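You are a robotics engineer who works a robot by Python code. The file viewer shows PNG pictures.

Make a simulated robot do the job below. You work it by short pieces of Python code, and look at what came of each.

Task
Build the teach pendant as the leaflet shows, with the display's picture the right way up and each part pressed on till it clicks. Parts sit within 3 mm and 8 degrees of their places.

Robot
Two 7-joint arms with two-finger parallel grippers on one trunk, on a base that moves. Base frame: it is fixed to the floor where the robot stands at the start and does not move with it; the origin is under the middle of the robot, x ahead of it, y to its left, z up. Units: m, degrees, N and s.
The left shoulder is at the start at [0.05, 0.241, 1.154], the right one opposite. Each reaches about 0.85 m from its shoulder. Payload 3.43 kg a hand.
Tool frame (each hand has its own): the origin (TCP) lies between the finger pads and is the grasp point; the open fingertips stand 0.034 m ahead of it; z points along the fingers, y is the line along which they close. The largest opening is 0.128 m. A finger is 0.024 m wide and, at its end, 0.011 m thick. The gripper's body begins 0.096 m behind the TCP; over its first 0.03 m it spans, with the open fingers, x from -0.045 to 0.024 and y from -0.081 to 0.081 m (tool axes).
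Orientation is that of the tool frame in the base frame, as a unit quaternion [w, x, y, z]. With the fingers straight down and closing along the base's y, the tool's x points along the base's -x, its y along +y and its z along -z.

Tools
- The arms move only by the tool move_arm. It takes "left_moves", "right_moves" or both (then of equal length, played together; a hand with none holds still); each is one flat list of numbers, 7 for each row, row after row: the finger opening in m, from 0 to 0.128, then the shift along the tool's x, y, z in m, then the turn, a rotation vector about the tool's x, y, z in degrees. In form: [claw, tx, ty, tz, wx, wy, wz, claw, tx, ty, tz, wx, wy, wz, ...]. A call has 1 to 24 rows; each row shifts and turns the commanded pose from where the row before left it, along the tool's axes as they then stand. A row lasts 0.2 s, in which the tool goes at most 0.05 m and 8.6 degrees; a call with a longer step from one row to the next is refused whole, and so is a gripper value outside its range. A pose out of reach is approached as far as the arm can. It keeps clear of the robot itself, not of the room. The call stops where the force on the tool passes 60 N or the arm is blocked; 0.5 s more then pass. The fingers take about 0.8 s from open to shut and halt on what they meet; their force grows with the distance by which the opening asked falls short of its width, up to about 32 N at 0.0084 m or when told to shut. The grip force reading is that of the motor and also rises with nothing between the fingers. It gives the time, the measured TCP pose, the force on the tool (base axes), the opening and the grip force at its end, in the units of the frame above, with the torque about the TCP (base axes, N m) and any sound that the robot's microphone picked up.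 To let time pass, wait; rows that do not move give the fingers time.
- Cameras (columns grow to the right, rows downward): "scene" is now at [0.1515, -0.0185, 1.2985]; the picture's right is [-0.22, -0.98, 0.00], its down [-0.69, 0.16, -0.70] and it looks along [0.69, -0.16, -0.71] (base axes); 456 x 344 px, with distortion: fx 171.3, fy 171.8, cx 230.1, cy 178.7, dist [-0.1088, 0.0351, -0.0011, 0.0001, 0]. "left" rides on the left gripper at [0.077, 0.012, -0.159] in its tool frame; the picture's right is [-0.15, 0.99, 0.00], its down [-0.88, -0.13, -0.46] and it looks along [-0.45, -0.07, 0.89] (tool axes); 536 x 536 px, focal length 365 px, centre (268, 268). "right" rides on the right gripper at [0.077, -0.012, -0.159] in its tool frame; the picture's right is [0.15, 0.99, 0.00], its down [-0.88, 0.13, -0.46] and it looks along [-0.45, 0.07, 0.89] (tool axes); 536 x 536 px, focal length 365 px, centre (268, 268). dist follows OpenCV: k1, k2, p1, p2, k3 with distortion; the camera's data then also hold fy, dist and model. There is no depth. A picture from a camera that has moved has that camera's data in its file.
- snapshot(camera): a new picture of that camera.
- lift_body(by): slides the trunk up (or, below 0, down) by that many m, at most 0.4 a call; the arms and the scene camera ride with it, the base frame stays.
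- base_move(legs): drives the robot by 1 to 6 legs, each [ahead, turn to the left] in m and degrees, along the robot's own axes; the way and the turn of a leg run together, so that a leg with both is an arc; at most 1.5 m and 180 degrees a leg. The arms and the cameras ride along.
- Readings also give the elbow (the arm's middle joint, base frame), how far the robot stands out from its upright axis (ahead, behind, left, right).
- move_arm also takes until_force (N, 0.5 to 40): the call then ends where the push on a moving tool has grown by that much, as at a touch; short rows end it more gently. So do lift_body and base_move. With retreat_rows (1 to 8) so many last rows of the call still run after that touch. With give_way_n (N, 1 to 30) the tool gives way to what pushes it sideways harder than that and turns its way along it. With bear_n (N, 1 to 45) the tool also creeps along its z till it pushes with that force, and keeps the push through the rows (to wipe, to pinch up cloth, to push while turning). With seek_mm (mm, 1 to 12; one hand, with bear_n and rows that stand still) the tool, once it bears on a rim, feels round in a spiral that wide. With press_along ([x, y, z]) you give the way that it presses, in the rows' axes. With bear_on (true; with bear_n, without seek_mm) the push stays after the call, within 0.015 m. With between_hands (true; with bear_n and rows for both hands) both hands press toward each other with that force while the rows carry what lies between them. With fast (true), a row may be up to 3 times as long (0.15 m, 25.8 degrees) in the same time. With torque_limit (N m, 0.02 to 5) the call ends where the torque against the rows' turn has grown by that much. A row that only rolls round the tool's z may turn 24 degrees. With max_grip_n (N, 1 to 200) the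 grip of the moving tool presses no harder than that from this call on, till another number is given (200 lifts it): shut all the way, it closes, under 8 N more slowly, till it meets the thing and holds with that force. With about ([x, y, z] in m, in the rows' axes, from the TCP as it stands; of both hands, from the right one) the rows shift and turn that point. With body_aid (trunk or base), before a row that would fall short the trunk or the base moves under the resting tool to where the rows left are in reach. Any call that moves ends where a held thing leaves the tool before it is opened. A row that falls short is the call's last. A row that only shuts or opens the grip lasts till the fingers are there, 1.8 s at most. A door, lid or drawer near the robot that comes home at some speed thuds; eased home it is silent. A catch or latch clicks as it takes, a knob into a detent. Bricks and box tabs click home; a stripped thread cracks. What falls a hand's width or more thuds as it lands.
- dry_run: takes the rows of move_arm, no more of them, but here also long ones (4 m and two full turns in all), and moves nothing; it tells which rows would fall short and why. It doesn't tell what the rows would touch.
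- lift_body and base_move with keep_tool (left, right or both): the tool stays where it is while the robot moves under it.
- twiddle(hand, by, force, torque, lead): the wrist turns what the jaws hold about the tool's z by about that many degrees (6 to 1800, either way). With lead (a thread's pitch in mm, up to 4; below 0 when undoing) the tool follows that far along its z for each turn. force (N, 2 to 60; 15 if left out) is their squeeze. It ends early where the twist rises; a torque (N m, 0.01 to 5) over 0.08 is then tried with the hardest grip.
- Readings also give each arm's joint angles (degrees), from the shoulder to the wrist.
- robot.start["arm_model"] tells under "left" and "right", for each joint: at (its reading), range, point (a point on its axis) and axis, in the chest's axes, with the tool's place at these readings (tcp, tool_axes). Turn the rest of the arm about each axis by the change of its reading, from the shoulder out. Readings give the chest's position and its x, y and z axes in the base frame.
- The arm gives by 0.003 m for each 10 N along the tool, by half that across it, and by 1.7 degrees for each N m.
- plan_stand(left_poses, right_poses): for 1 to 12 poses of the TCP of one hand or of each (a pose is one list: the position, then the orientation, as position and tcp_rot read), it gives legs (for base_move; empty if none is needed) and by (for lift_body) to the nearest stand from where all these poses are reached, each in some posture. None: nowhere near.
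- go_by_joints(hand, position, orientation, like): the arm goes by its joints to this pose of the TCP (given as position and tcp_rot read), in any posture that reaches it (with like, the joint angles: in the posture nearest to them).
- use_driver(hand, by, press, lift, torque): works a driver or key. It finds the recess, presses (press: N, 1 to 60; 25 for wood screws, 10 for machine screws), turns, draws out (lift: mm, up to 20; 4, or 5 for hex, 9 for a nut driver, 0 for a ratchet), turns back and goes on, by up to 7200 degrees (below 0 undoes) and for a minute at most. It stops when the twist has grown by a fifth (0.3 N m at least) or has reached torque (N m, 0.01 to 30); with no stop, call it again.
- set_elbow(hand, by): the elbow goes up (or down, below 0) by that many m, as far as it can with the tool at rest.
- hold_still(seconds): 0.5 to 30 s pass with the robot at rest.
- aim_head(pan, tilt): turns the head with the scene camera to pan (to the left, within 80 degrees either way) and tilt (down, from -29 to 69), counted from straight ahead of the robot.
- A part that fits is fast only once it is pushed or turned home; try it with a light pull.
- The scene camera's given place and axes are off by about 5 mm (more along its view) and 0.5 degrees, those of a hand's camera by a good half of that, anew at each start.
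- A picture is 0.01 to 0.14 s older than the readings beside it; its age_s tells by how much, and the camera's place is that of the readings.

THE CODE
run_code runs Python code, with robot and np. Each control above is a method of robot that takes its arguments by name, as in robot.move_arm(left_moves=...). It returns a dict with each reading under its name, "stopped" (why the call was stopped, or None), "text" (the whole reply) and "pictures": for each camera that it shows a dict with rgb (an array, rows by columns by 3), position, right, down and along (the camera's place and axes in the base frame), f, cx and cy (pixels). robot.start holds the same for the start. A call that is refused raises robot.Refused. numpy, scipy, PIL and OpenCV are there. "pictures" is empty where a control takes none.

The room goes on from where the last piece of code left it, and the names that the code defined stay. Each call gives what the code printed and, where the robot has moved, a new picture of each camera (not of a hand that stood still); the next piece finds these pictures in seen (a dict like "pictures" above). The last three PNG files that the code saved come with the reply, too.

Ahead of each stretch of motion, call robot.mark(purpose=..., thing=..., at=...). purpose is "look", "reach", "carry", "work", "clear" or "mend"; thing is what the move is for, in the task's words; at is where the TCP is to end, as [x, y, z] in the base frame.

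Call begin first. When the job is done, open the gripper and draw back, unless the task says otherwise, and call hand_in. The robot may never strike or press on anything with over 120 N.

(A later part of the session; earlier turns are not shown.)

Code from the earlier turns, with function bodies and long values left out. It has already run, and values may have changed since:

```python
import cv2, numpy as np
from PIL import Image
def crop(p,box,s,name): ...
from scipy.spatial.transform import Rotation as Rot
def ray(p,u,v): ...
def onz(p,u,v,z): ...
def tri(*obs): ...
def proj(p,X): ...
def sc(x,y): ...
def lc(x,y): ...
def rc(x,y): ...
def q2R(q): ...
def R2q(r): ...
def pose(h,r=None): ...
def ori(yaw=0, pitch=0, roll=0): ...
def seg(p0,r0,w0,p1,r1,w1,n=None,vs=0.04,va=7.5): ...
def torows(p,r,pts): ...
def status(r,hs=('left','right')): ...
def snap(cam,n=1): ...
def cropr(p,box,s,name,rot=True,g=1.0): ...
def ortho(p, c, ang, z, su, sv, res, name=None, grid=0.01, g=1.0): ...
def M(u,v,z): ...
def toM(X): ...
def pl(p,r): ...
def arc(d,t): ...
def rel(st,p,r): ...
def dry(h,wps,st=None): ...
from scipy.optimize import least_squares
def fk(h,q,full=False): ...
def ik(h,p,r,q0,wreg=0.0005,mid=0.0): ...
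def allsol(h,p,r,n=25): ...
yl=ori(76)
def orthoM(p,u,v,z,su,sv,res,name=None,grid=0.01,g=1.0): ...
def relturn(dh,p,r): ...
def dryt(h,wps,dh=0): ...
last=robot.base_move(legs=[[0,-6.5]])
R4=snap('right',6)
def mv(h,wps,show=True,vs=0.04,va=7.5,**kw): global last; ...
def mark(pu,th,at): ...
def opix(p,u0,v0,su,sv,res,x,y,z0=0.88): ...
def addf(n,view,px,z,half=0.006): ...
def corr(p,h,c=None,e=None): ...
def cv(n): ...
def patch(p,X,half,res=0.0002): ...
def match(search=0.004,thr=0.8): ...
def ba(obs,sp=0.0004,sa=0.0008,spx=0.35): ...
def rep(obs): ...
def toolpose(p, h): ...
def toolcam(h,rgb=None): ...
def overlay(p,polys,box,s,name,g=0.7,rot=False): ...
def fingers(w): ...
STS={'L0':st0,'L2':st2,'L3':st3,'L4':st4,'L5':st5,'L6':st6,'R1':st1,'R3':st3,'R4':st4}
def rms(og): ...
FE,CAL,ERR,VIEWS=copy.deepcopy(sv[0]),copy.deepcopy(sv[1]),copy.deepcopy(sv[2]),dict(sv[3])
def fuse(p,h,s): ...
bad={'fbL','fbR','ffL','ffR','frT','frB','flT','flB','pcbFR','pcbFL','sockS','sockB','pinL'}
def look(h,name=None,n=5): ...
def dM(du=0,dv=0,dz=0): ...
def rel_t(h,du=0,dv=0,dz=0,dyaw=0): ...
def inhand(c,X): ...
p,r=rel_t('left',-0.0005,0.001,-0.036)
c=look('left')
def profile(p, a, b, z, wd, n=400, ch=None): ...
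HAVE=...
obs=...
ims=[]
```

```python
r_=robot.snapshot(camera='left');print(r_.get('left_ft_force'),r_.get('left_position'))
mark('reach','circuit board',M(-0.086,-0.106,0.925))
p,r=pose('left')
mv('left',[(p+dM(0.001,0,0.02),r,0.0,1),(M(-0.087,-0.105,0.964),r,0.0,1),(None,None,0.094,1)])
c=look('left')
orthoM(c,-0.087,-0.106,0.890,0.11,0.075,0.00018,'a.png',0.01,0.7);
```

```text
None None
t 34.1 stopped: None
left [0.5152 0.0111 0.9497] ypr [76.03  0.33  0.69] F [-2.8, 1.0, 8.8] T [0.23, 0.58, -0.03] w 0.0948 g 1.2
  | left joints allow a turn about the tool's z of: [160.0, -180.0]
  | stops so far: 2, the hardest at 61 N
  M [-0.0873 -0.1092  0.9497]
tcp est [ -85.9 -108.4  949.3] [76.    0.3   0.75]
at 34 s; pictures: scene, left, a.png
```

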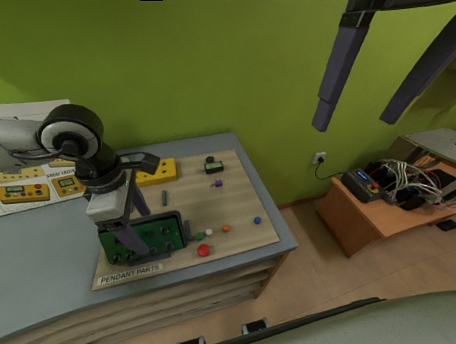

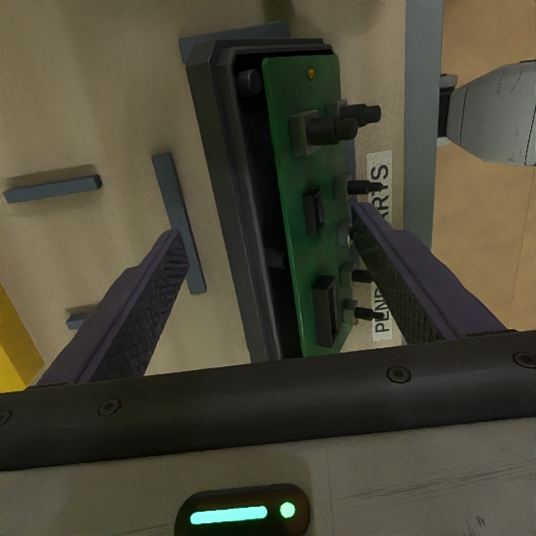

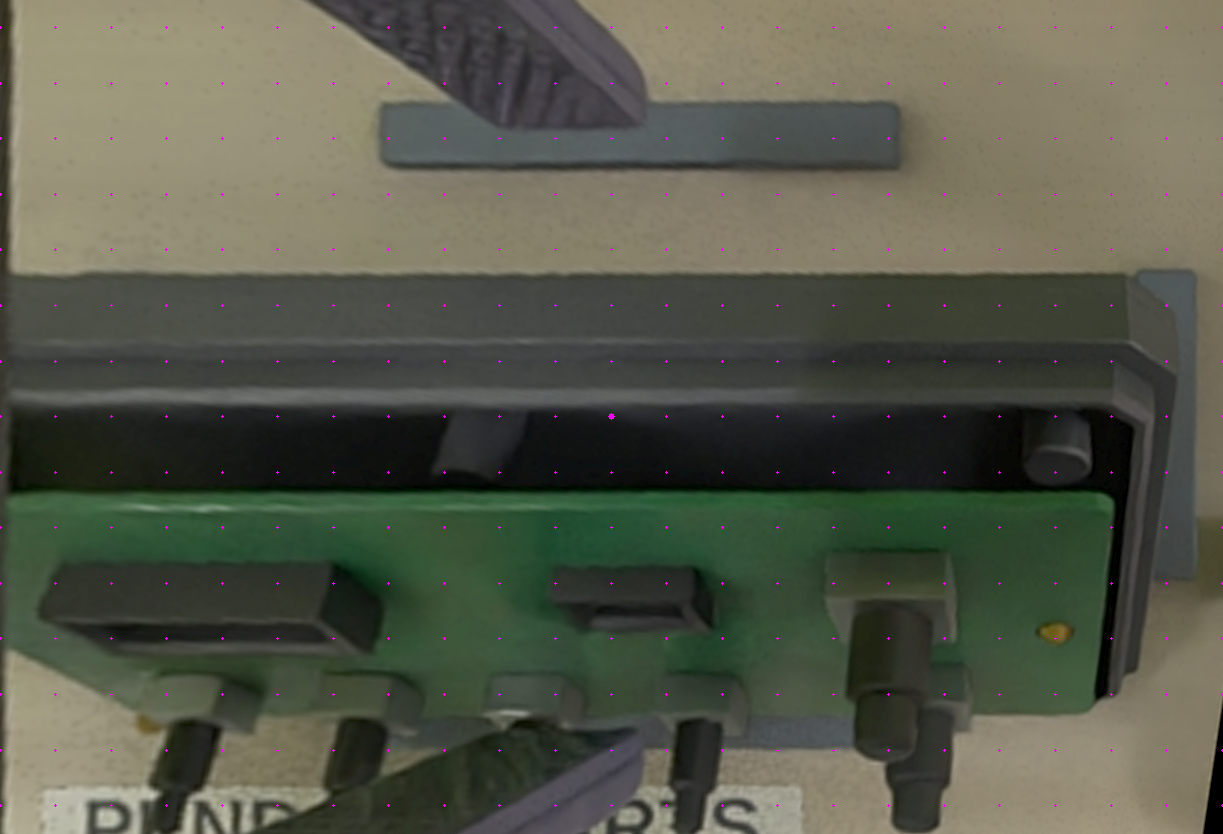

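```python
cm=c
cropr(cm,(160,20,420,370),4,'a.png',rot=False,g=0.6)
Sx=snap('scene',8);cropr(Sx,(80,180,230,300),8,'b.png',rot=False,g=0.7)
Rx=snap('right',6);cropr(Rx,(436,150,536,290),8,'c.png',rot=True,g=0.6)
```

```text
at 34 s; pictures: a.png, b.png, c.png
```

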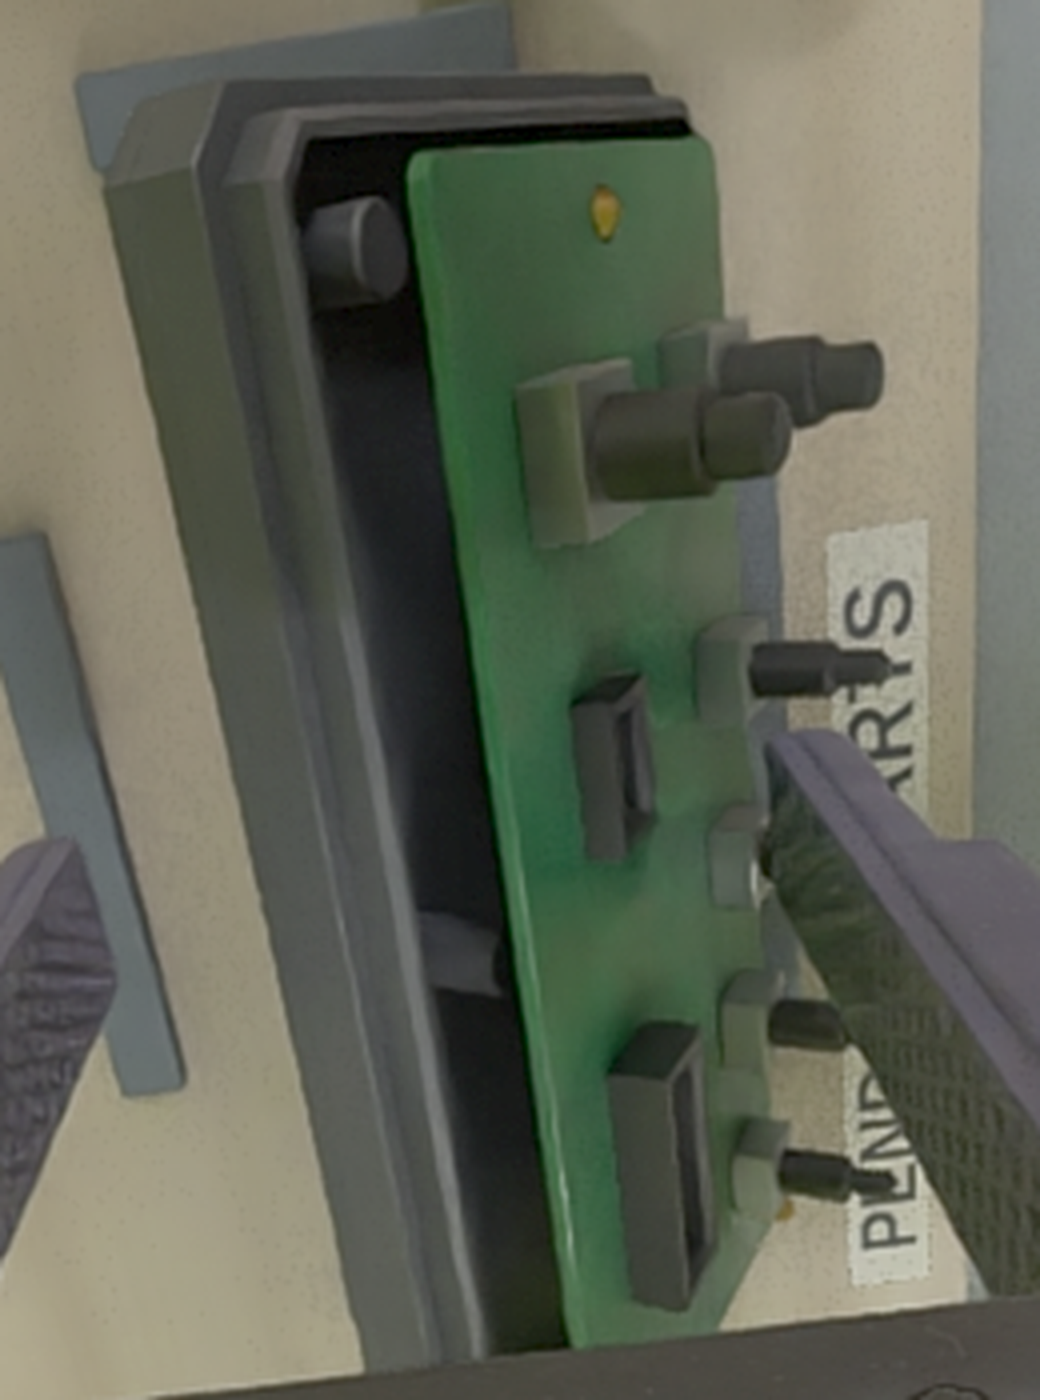

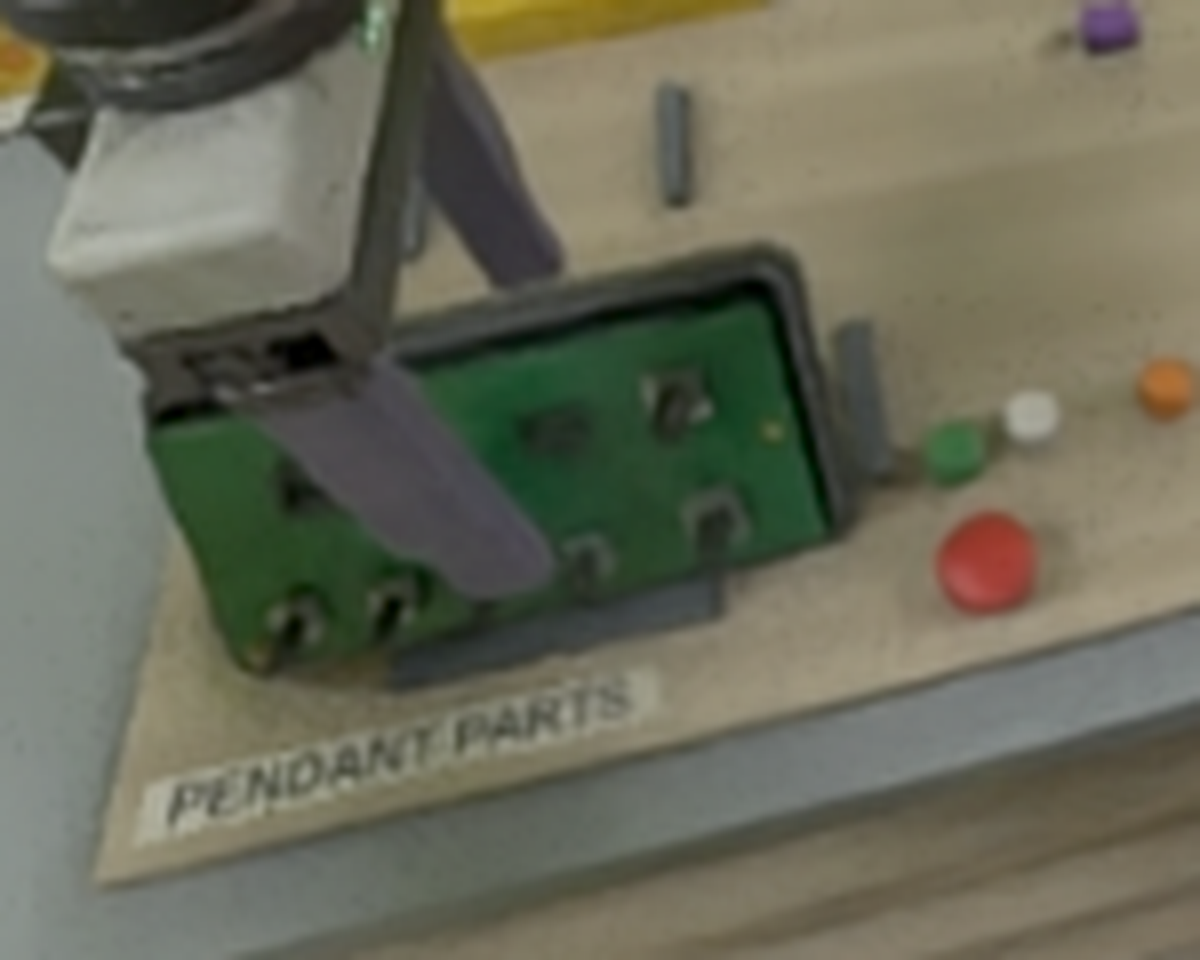

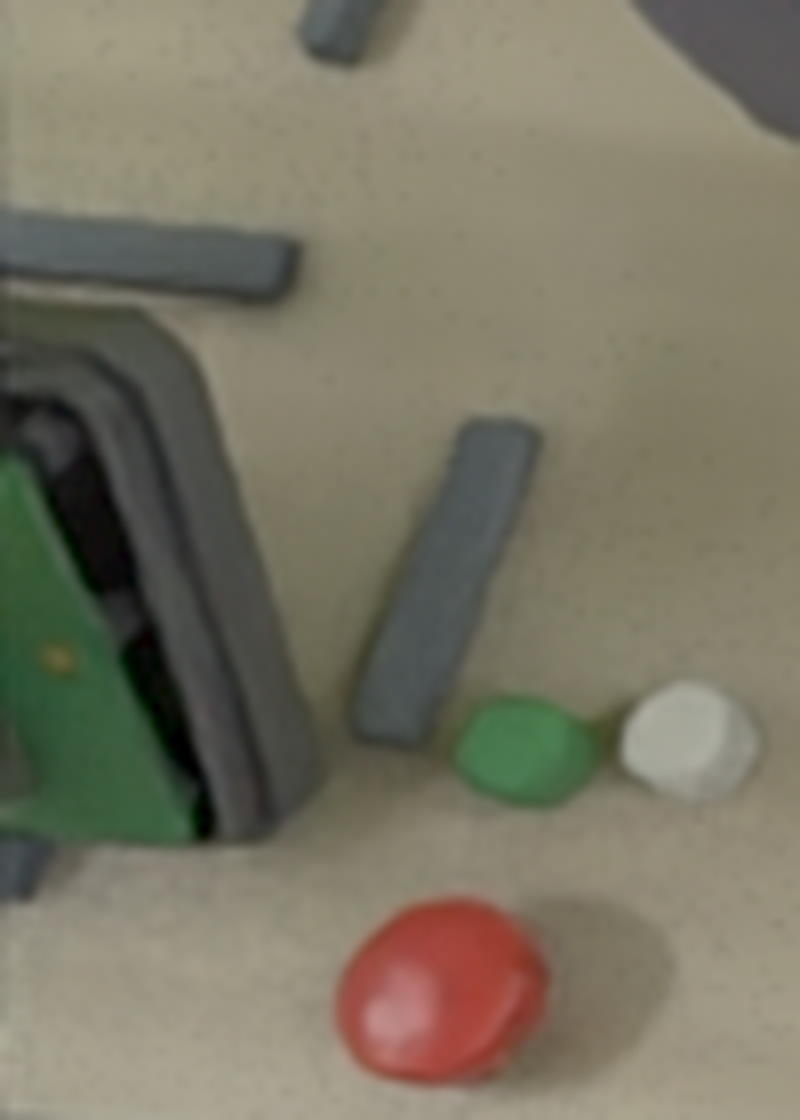

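```python
RM=np.array([dM(1,0,0),dM(0,1,0),[0,0,1]]).T
def fitpose(c,pts,px,x0,w=None):
    pts=np.array(pts,float)/1000
    def X(x,P_): return M(0,0,0)+(Rot.from_euler('xyz',x[3:],degrees=True).apply(P_)+x[:3]/1000)@RM.T
    def f(x):
        r=(proj(c,X(x,pts))-px).ravel()
        return r if w is None else np.r_[r,(x-x0)*w]
    s=least_squares(f,np.array(x0,float));return s.x,s.fun,X
def cp(l): return np.array([(160+(x+.5)/4-.5,20+(y+.5)/4-.5) for x,y in l])
xp,res,Xf=fitpose(cm,[(85.5,40.5,0),(85.5,-40.5,0),(79,0,0),(-79,-34,0),(64.5,30.5,0),(48,30.5,0),(-18,26,0),(-54,26,0)],cp([(430,152),(712,138),(603,212),(780,1205),(518,383),(537,548),(612,1070),(632,1290)]),[-87,-135,920,50,0,0])
print('pcb',xp,res.round(1))
xb,res,_=fitpose(cm,[(87,48,0),(87,48,12),(79,34,20),(93,-42,12),(93,42,12),(0,30,20)],cp([(105,187),(197,165),(381,246),(650,75),(225,80),(515,965)]),[-87,-120,905,45,0,0])
print('base',xb,res.round(1))
for P_ in [(-10,-24,8),(-10,-24,20),(-10,-24,28),(0,-41,0),(0,41,0)]: print(P_,(toM(Xf(xp,np.array(P_)/1000))*1000).round(1))
for P_ in [(0,-48,0),(0,-48,12),(0,48,0),(0,-45,18)]: print('b',P_,(toM(Xf(xb,np.array(P_)/1000))*1000).round(1))
for y in (0.047,0.058,-0.047): print('finger',[(toM(cm['tcp']+cm['R']@np.array([x,yy,0.0355]))*1000).round(1) for x in(0,) for yy in (y,)])
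```

```text
pcb [ -86.151  -142.1725  922.0044   61.4971    0.7827    0.4883] [ 0.5 -0.7  0.9  1.1  1.  -0.3 -1.5 -1.2 -1.8  0.2 -1.3  0.5  0.2 -0.5  2.1  0.8]
base [ -85.4432 -119.7281  913.6746   55.3306   -0.1382    0.4874] [-0.3  0.4  0.4  0.  -0.5 -2.  -0.  -0.2  0.7  1.2 -0.4  0.6]
(-10, -24, 8) [ -96.2 -160.7  904.9]
(-10, -24, 20) [ -96.1 -171.3  910.6]
(-10, -24, 28) [ -95.9 -178.3  914.4]
(0, -41, 0) [ -86.5 -161.7  886. ]
(0, 41, 0) [ -85.8 -122.6  958. ]
b (0, -48, 0) [ -85.1 -147.   874.2]
b (0, -48, 12) [ -85.  -156.9  881. ]
b (0, 48, 0) [-85.8 -92.4 953.2]
b (0, -45, 18) [ -85.  -160.1  886.9]
finger [array([ -85.7, -155.9,  914.4])]
finger [array([ -85.7, -166.9,  914.5])]
finger [array([-85.7, -61.9, 913.1])]
at 34 s; pictures: none, as the robot has not moved
```

```python
def steps(h,incs,w=None,n=1,**kw):
    p,r=pose(h);wps=[]
    for d in incs:
        p=p+dM(*(np.array(d[:3])/1000));wps.append((p,r,w,d[3] if len(d)>3 else n))
    return mv(h,wps,**kw)
mark('mend','base and circuit board',M(-0.086,-0.066,0.948))
steps('left',[(0,1,2.5),(0,5,2.5),(0,6,1)],n=3,until_force=8)
c=look('left');cropr(c,(120,0,420,370),3,'a.png',rot=False,g=0.6)
```

```text
t 36.2 stopped: None
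left [0.5315 0.0055 0.955 ] ypr [76.28  0.55 -0.15] F [0.9, -1.1, 2.2] T [0.03, 0.08, 0.03] w 0.0941 g 0.1
  | left joints allow a turn about the tool's z of: [160.0, -180.0]
  | stops so far: 2, the hardest at 61 N
  M [-0.0858 -0.092   0.955 ]
tcp est [-85.2 -92.9 954.5] [76.2   0.48 -0.1 ]
at 36 s; pictures: scene, left, a.png
```

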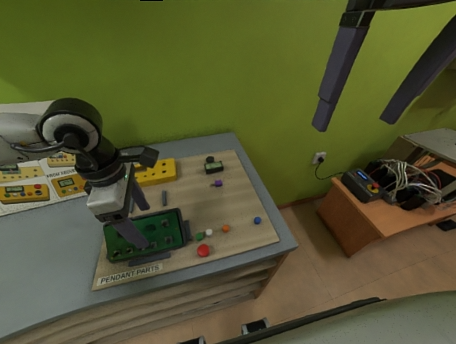

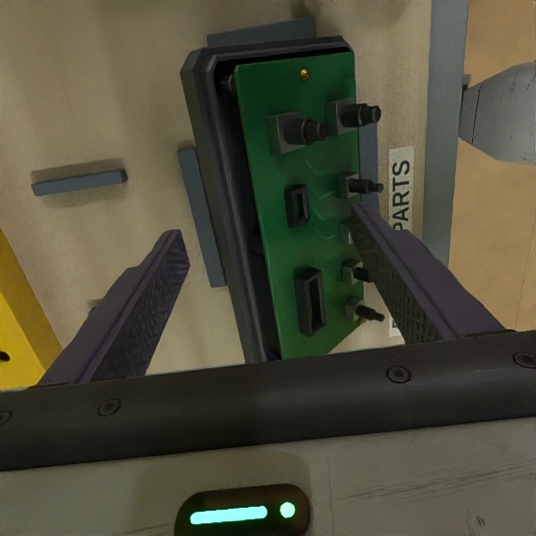

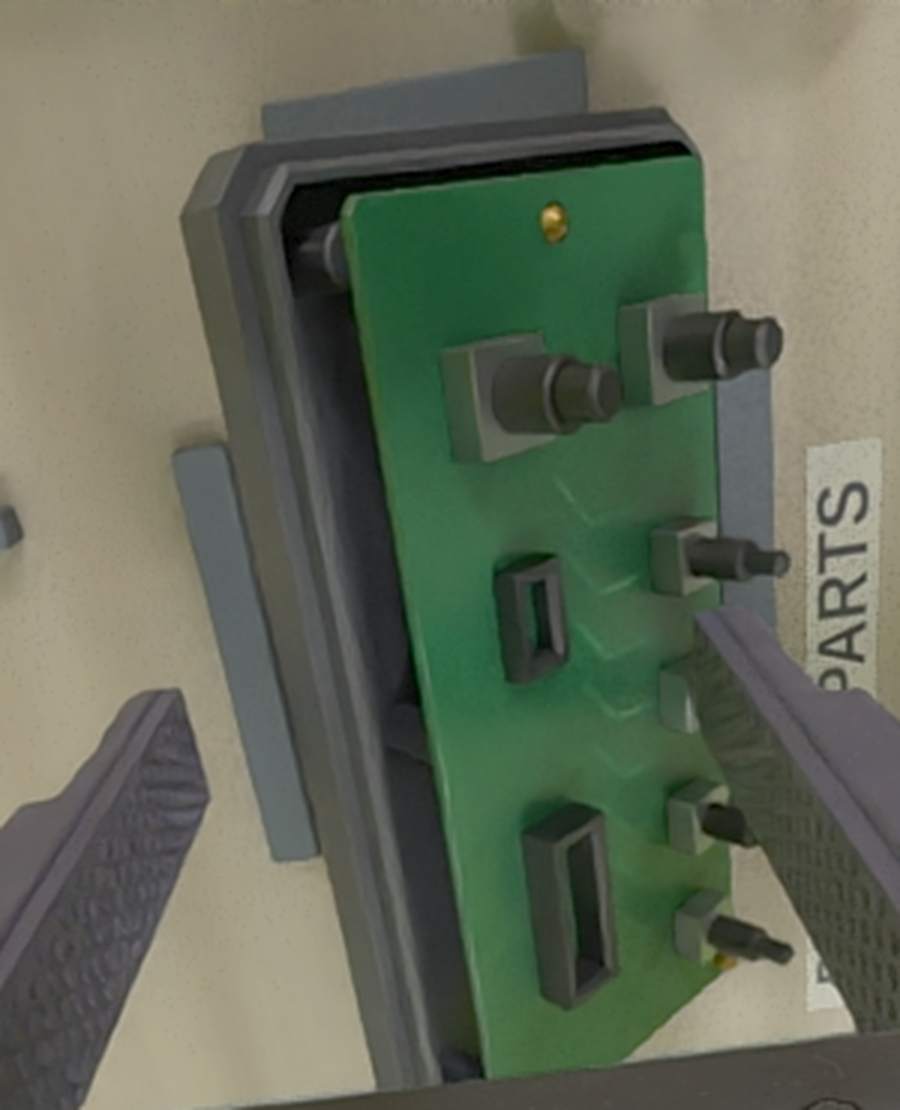

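```python
steps('left',[(0,7,-1.5),(0,7,-2.5),(0,6,-3)],n=3,until_force=8)
c=look('left');cropr(c,(120,0,420,370),3,'a.png',rot=False,g=0.6)
```

```text
t 38.1 stopped: stopped in row 7 (left hand): the force on the tool changed by as much as was asked; the commanded pose now lies on the row's line, as far along as the tool got
left [0.5413 0.0037 0.9508] ypr [75.78  0.27  0.21] F [1.1, 0.8, -0.3] T [0.0, 0.0, 0.0] w 0.094 g 0.1
  | left joints allow a turn about the tool's z of: [150.0, -190.0]
  | stops so far: 2, the hardest at 61 N
  | stopped in row 7 (left hand): the force on the tool changed by as much as was asked; the commanded pose now lies on the row's line, as far along as the tool got
  M [-0.0864 -0.082   0.9508]
tcp est [-86.3 -82.4 950.6] [75.79  0.24  0.27]
at 38 s; pictures: scene, left, a.png
```

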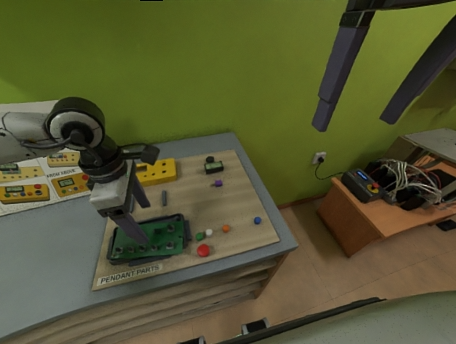

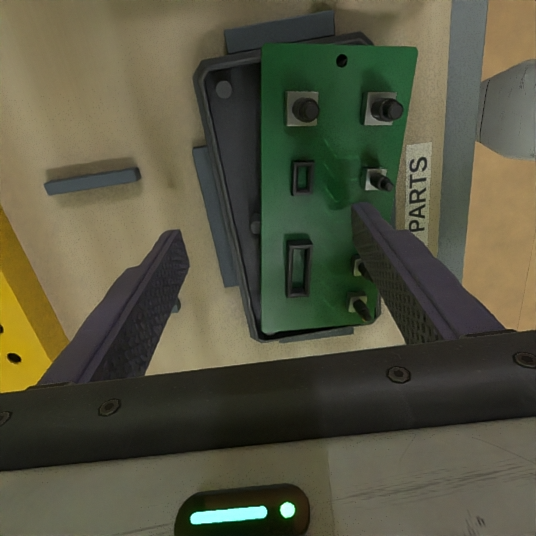

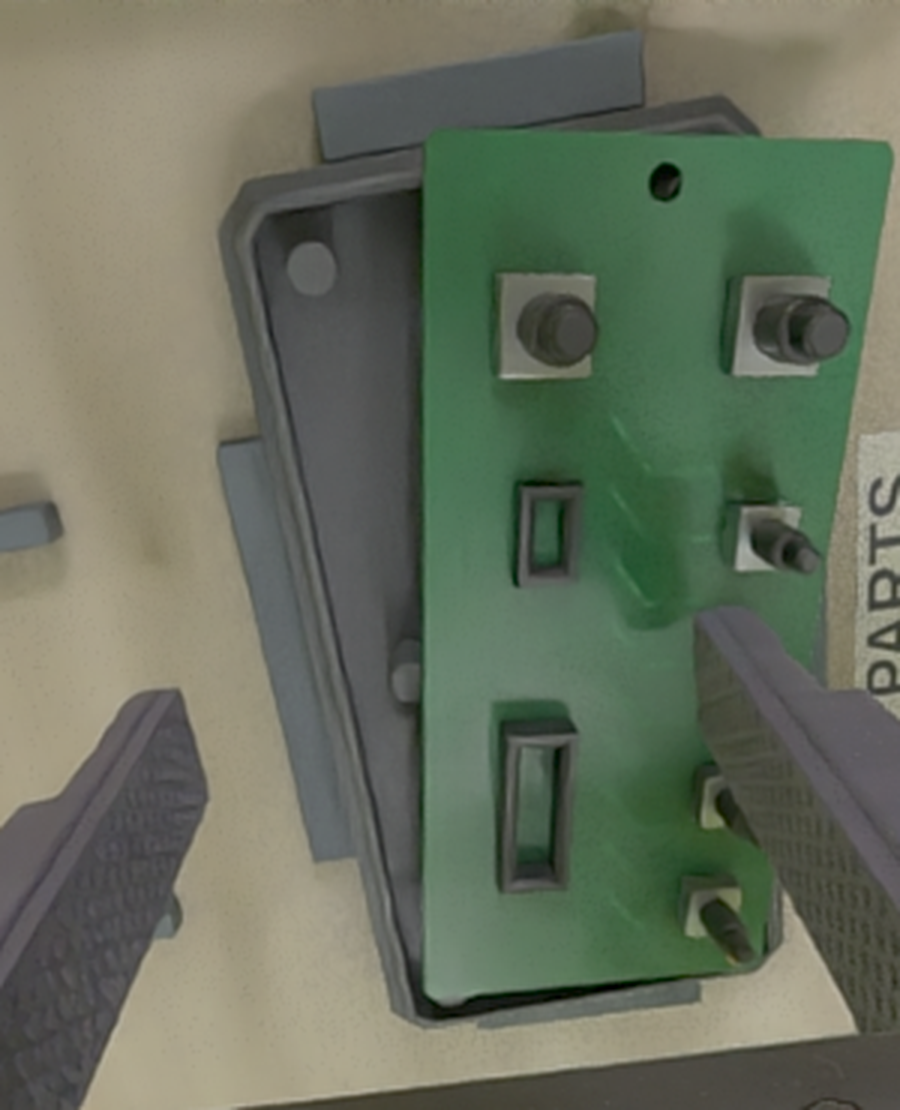

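```python
cm2=c
orthoM(c,-0.087,-0.11,0.890,0.13,0.085,0.0002,'a.png',0.01,0.6)
Sx=snap('scene',8);cropr(Sx,(80,180,230,300),8,'b.png',rot=False,g=0.7)
Rx=snap('right',6);cropr(Rx,(436,150,536,290),8,'c.png',rot=True,g=0.6)
def cp3(l): return np.array([(120+(x+.5)/3-.5,(y+.5)/3-.5) for x,y in l])
xp,res,Xf=fitpose(c,[(85.5,40.5,0),(85.5,-40.5,0),(79,0,0),(-85.5,40.5,0),(64.5,30.5,0),(48,30.5,0),(64.5,-13.5,0),(48,-13.5,0)],cp3([(425,131),(891,143),(665,181),(425,997),(494,275),(496,378),(729,279),(724,376)]),[-87,-120,895,5,0,-10])
print('pcb',xp,res.round(1))
xb,res,_=fitpose(c,[(87,48,12),(93,42,12),(79,34,20),(93,-42,12),(0,30,20),(-87,48,12)],cp3([(219,237),(244,183),(312,268),(718,95),(410,680),(396,1008)]),[-87,-105,868,0,0,0])
print('base',xb,res.round(1))
```

```text
pcb [ -82.4485 -121.6471  895.4009   10.474     0.144    -9.3663] [ 2.6 -0.4  0.4  0.4  0.7  0.3  1.4  0.1 -1.4  0.1 -2.9  0.1  0.7 -0.6 -1.4  0.1]
base [ -85.8793 -104.102   872.1721    6.3453   -1.7927    0.45  ] [ 0.1 -2.2  0.2  0.8 -1.2 -0.3 -0.1  1.1  0.5  1.2  0.9 -0.6]
at 38 s; pictures: a.png, b.png, c.png
```

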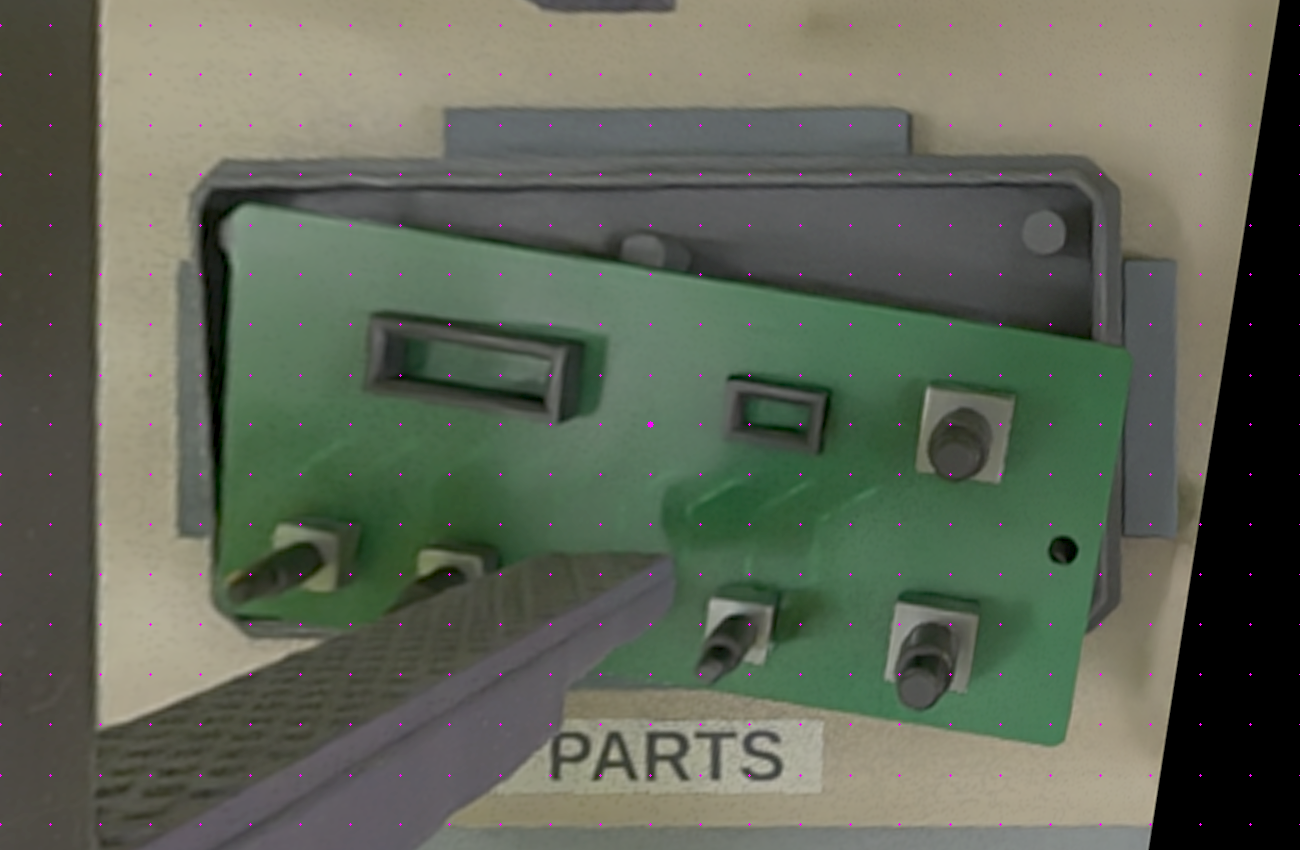

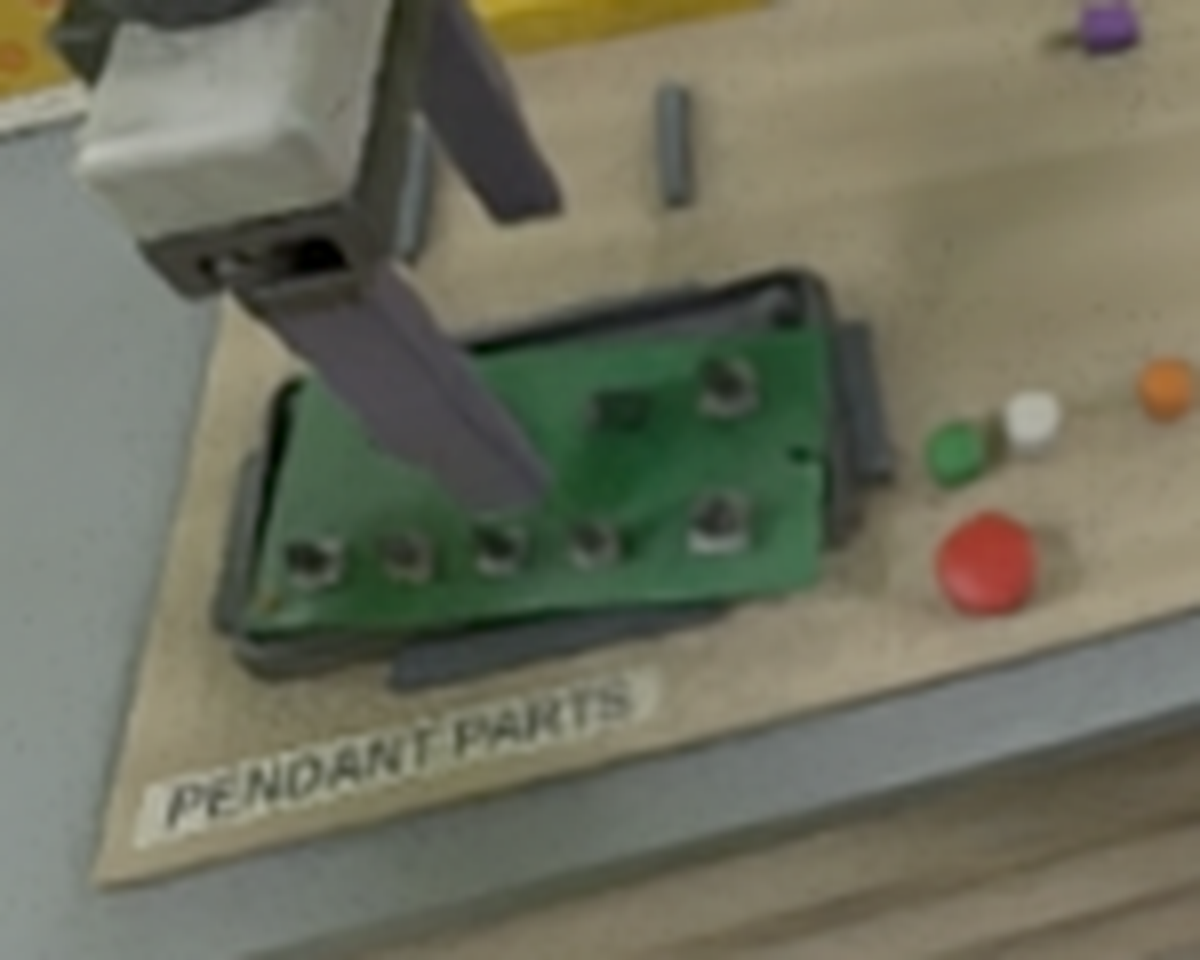

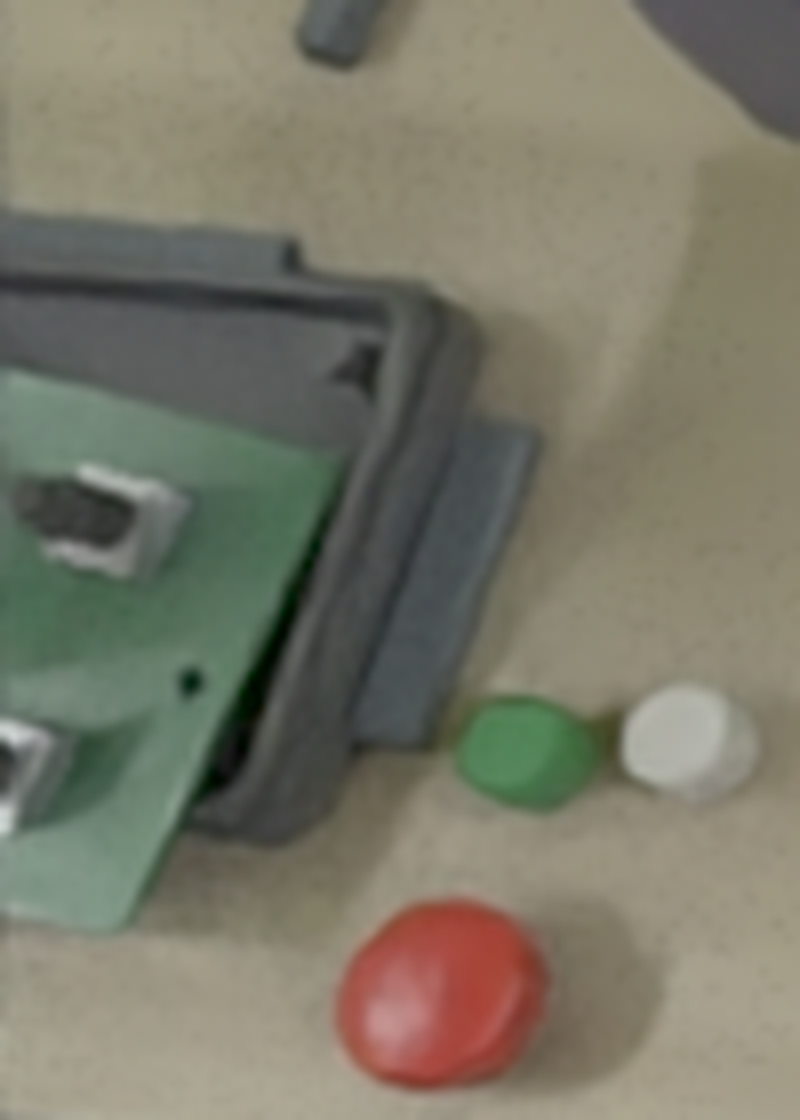

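```python
mark('mend','base and circuit board',M(-0.085,-0.112,0.917))
steps('left',[(0,2,12),(0,-6,14)],n=1)
assert pose('left')[0][2]>0.970
mv('left',[(M(-0.085,-0.112,0.974),yl,0.128,3)])
c=look('left');cm3=c
orthoM(c,-0.087,-0.11,0.890,0.13,0.085,0.0002,'a.png',0.01,0.6);
```

```text
t 39.0 stopped: None
left [0.5344 0.0045 0.9768] ypr [75.94  0.32 -0.04] F [-0.5, 0.3, -0.6] T [-0.01, 0.01, 0.03] w 0.094 g 0.0
  | left joints allow a turn about the tool's z of: [160.0, -190.0]
  | stops so far: 2, the hardest at 61 N
  M [-0.0855 -0.0889  0.9768]
t 40.0 stopped: None
left [0.5135 0.0113 0.9728] ypr [76.28  0.24 -0.68] F [-0.3, -0.2, 0.5] T [0.01, -0.01, 0.0] w 0.128 g 0.0
  | left joints allow a turn about the tool's z of: [160.0, -180.0]
  | stops so far: 2, the hardest at 61 N
  M [-0.0871 -0.1109  0.9728]
tcp est [ -86.7 -111.2  971.9] [76.26  0.21 -0.67]
at 40 s; pictures: scene, left, a.png
```

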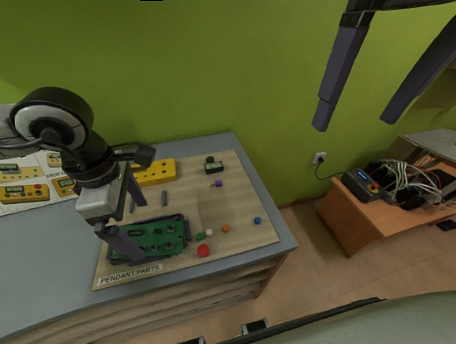

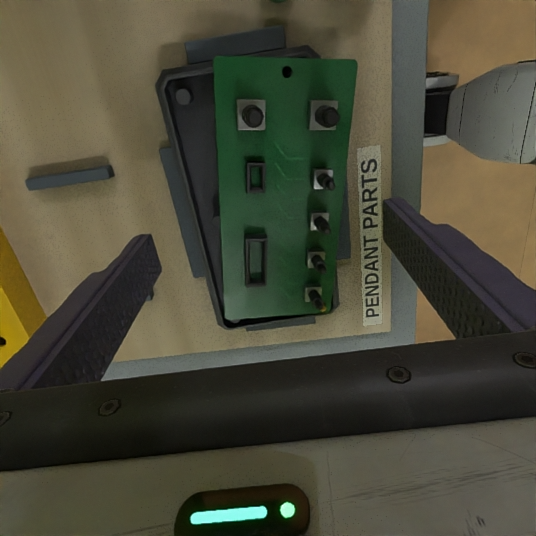

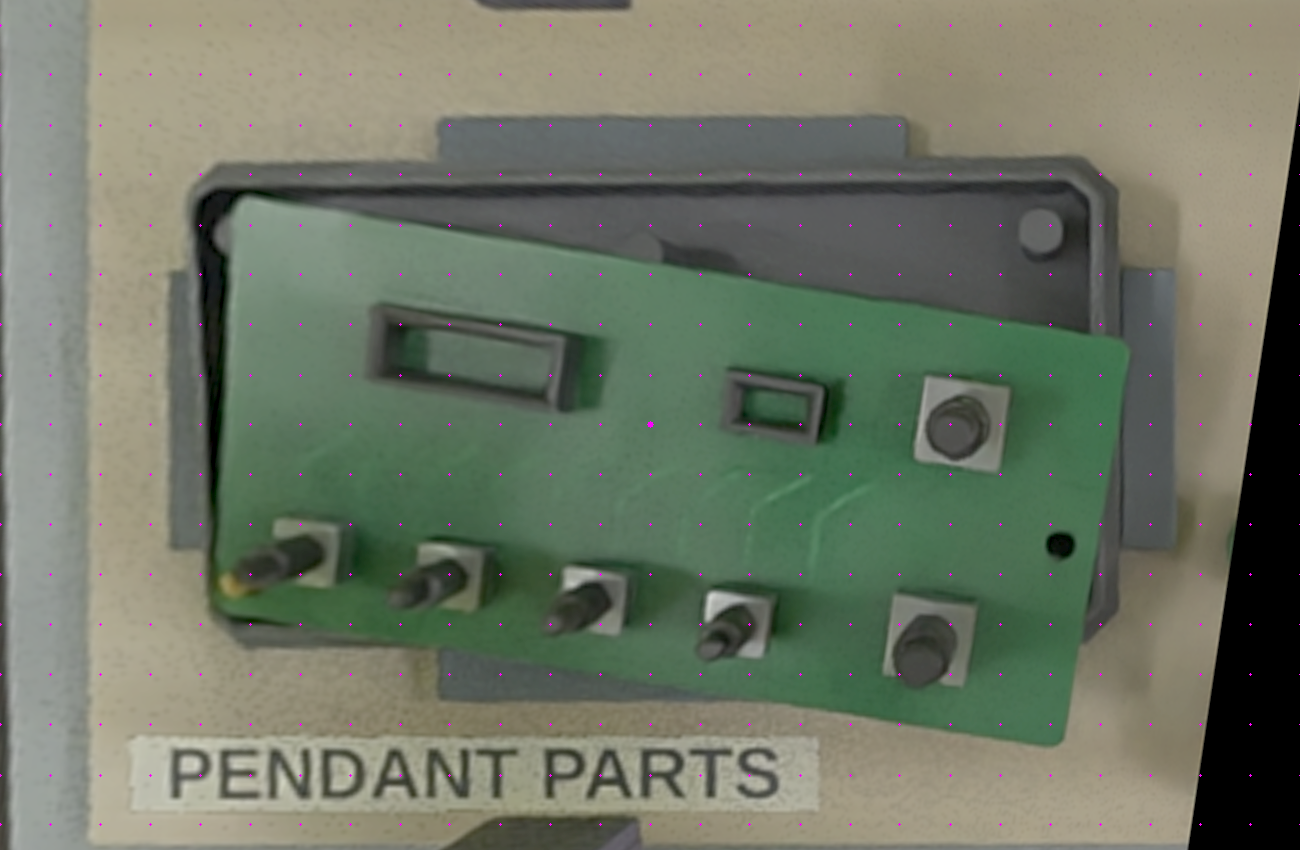

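```python
Rx=snap('right',6)
def big(p,box,s,g=0.6):
    a=(255*(p['rgb']/255.)**g).astype(np.uint8)
    return np.array(Image.fromarray(a).crop(box).resize(((box[2]-box[0])*s,(box[3]-box[1])*s),Image.BICUBIC))
Image.fromarray(np.hstack([big(R4,(456,165,536,275),8),big(Rx,(456,165,536,275),8)])).rotate(180).save('a.png')
ims=[orthoM(cv('L3'),-0.087,-0.106,0.888,0.115,0.07,0.0002,None,0.01,0.6),orthoM(cm3,-0.087,-0.106,0.888,0.115,0.07,0.0002,None,0.01,0.6)]
Image.fromarray(np.vstack(ims)).save('b.png')
```

```text
at 40 s; pictures: a.png, b.png
```

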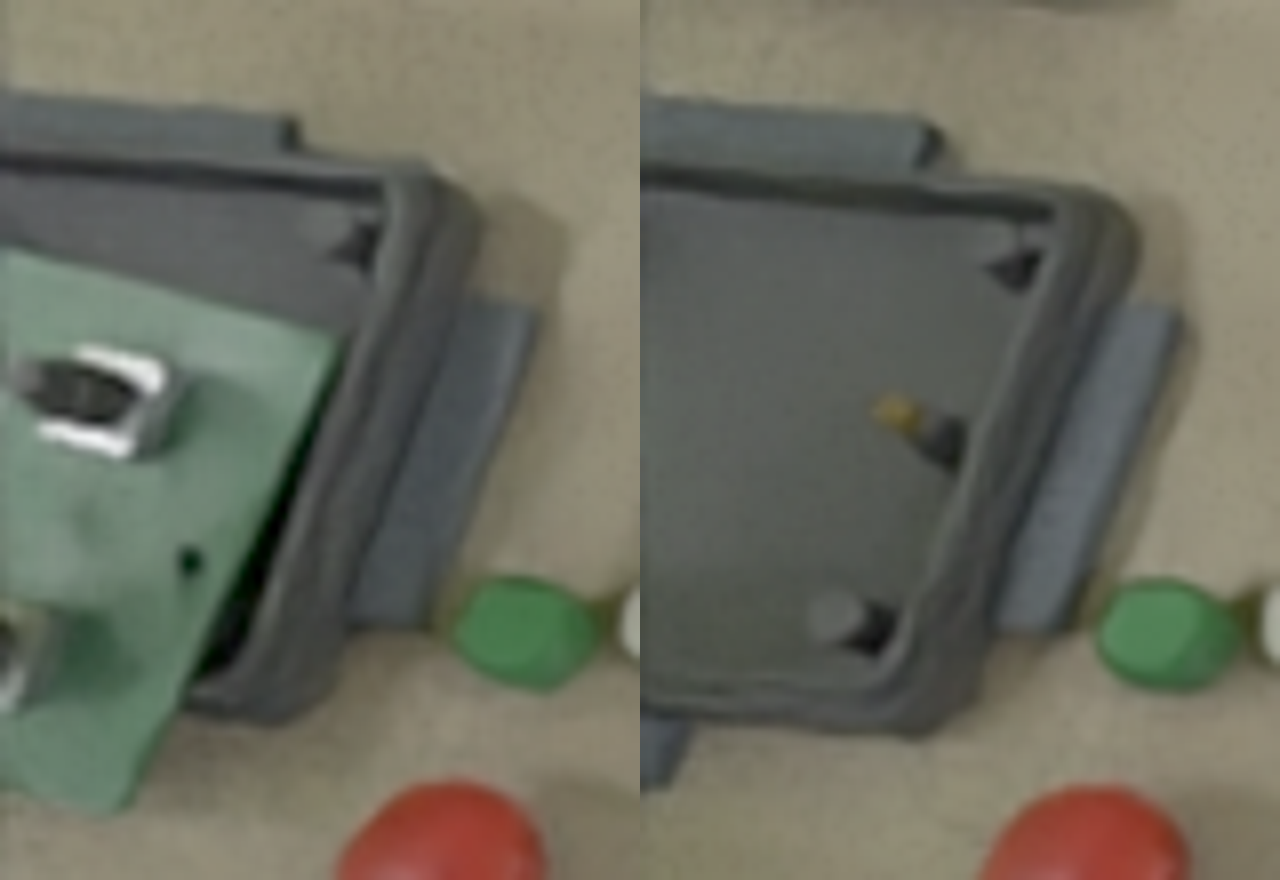

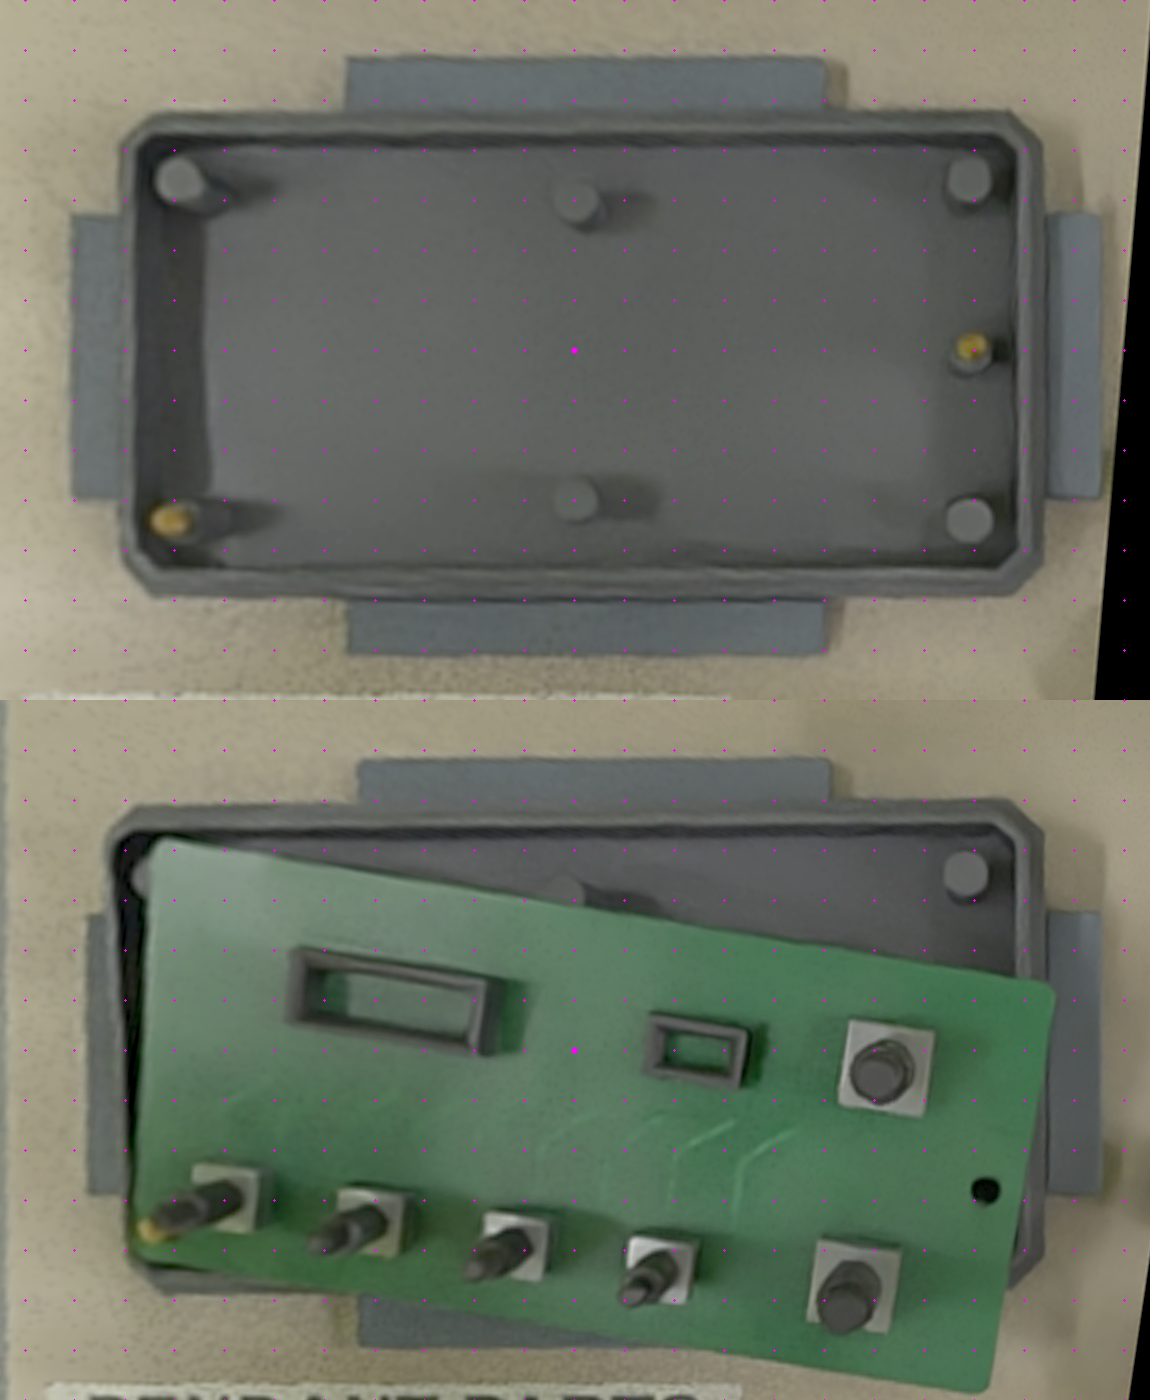

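```python
mv('left',[(M(-0.086,-0.113,0.945),yl,0.128,2),(M(-0.086,-0.115,0.9165),yl,0.128,3)],until_force=5)
assert last['stopped'] is None
steps('left',[(0,-13,0,6)],until_force=4)
c=look('left');cm4=c
orthoM(c,-0.087,-0.106,0.888,0.115,0.085,0.0002,'a.png',0.01,0.6);
Rx=snap('right',6)
Image.fromarray(np.hstack([big(R4,(456,165,536,275),8),big(Rx,(456,165,536,275),8)])).rotate(180).save('b.png')
```

```text
t 42.8 stopped: None
left [0.5085 0.0103 0.9151] ypr [75.78 -0.19  0.43] F [-0.2, 0.1, -0.4] T [0.0, -0.06, -0.01] w 0.128 g 0.1
  | left joints allow a turn about the tool's z of: [160.0, -180.0]
  | stops so far: 2, the hardest at 61 N
  M [-0.0849 -0.1155  0.9151]
t 44.4 stopped: stopped in row 6 (left hand): the force on the tool changed by as much as was asked; the commanded pose now lies on the row's line, as far along as the tool got
left [0.5014 0.0132 0.917 ] ypr [75.78 -0.12  0.34] F [0.8, 0.0, 0.1] T [-0.02, -0.03, 0.01] w 0.128 g 0.0
  | left joints allow a turn about the tool's z of: [160.0, -180.0]
  | stops so far: 2, the hardest at 61 N
  | stopped in row 6 (left hand): the force on the tool changed by as much as was asked; the commanded pose now lies on the row's line, as far along as the tool got
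  M [-0.086  -0.1231  0.917 ]
tcp est [ -85.1 -123.2  916.4] [75.78 -0.12  0.37]
at 44 s; pictures: scene, left, a.png, b.png
```

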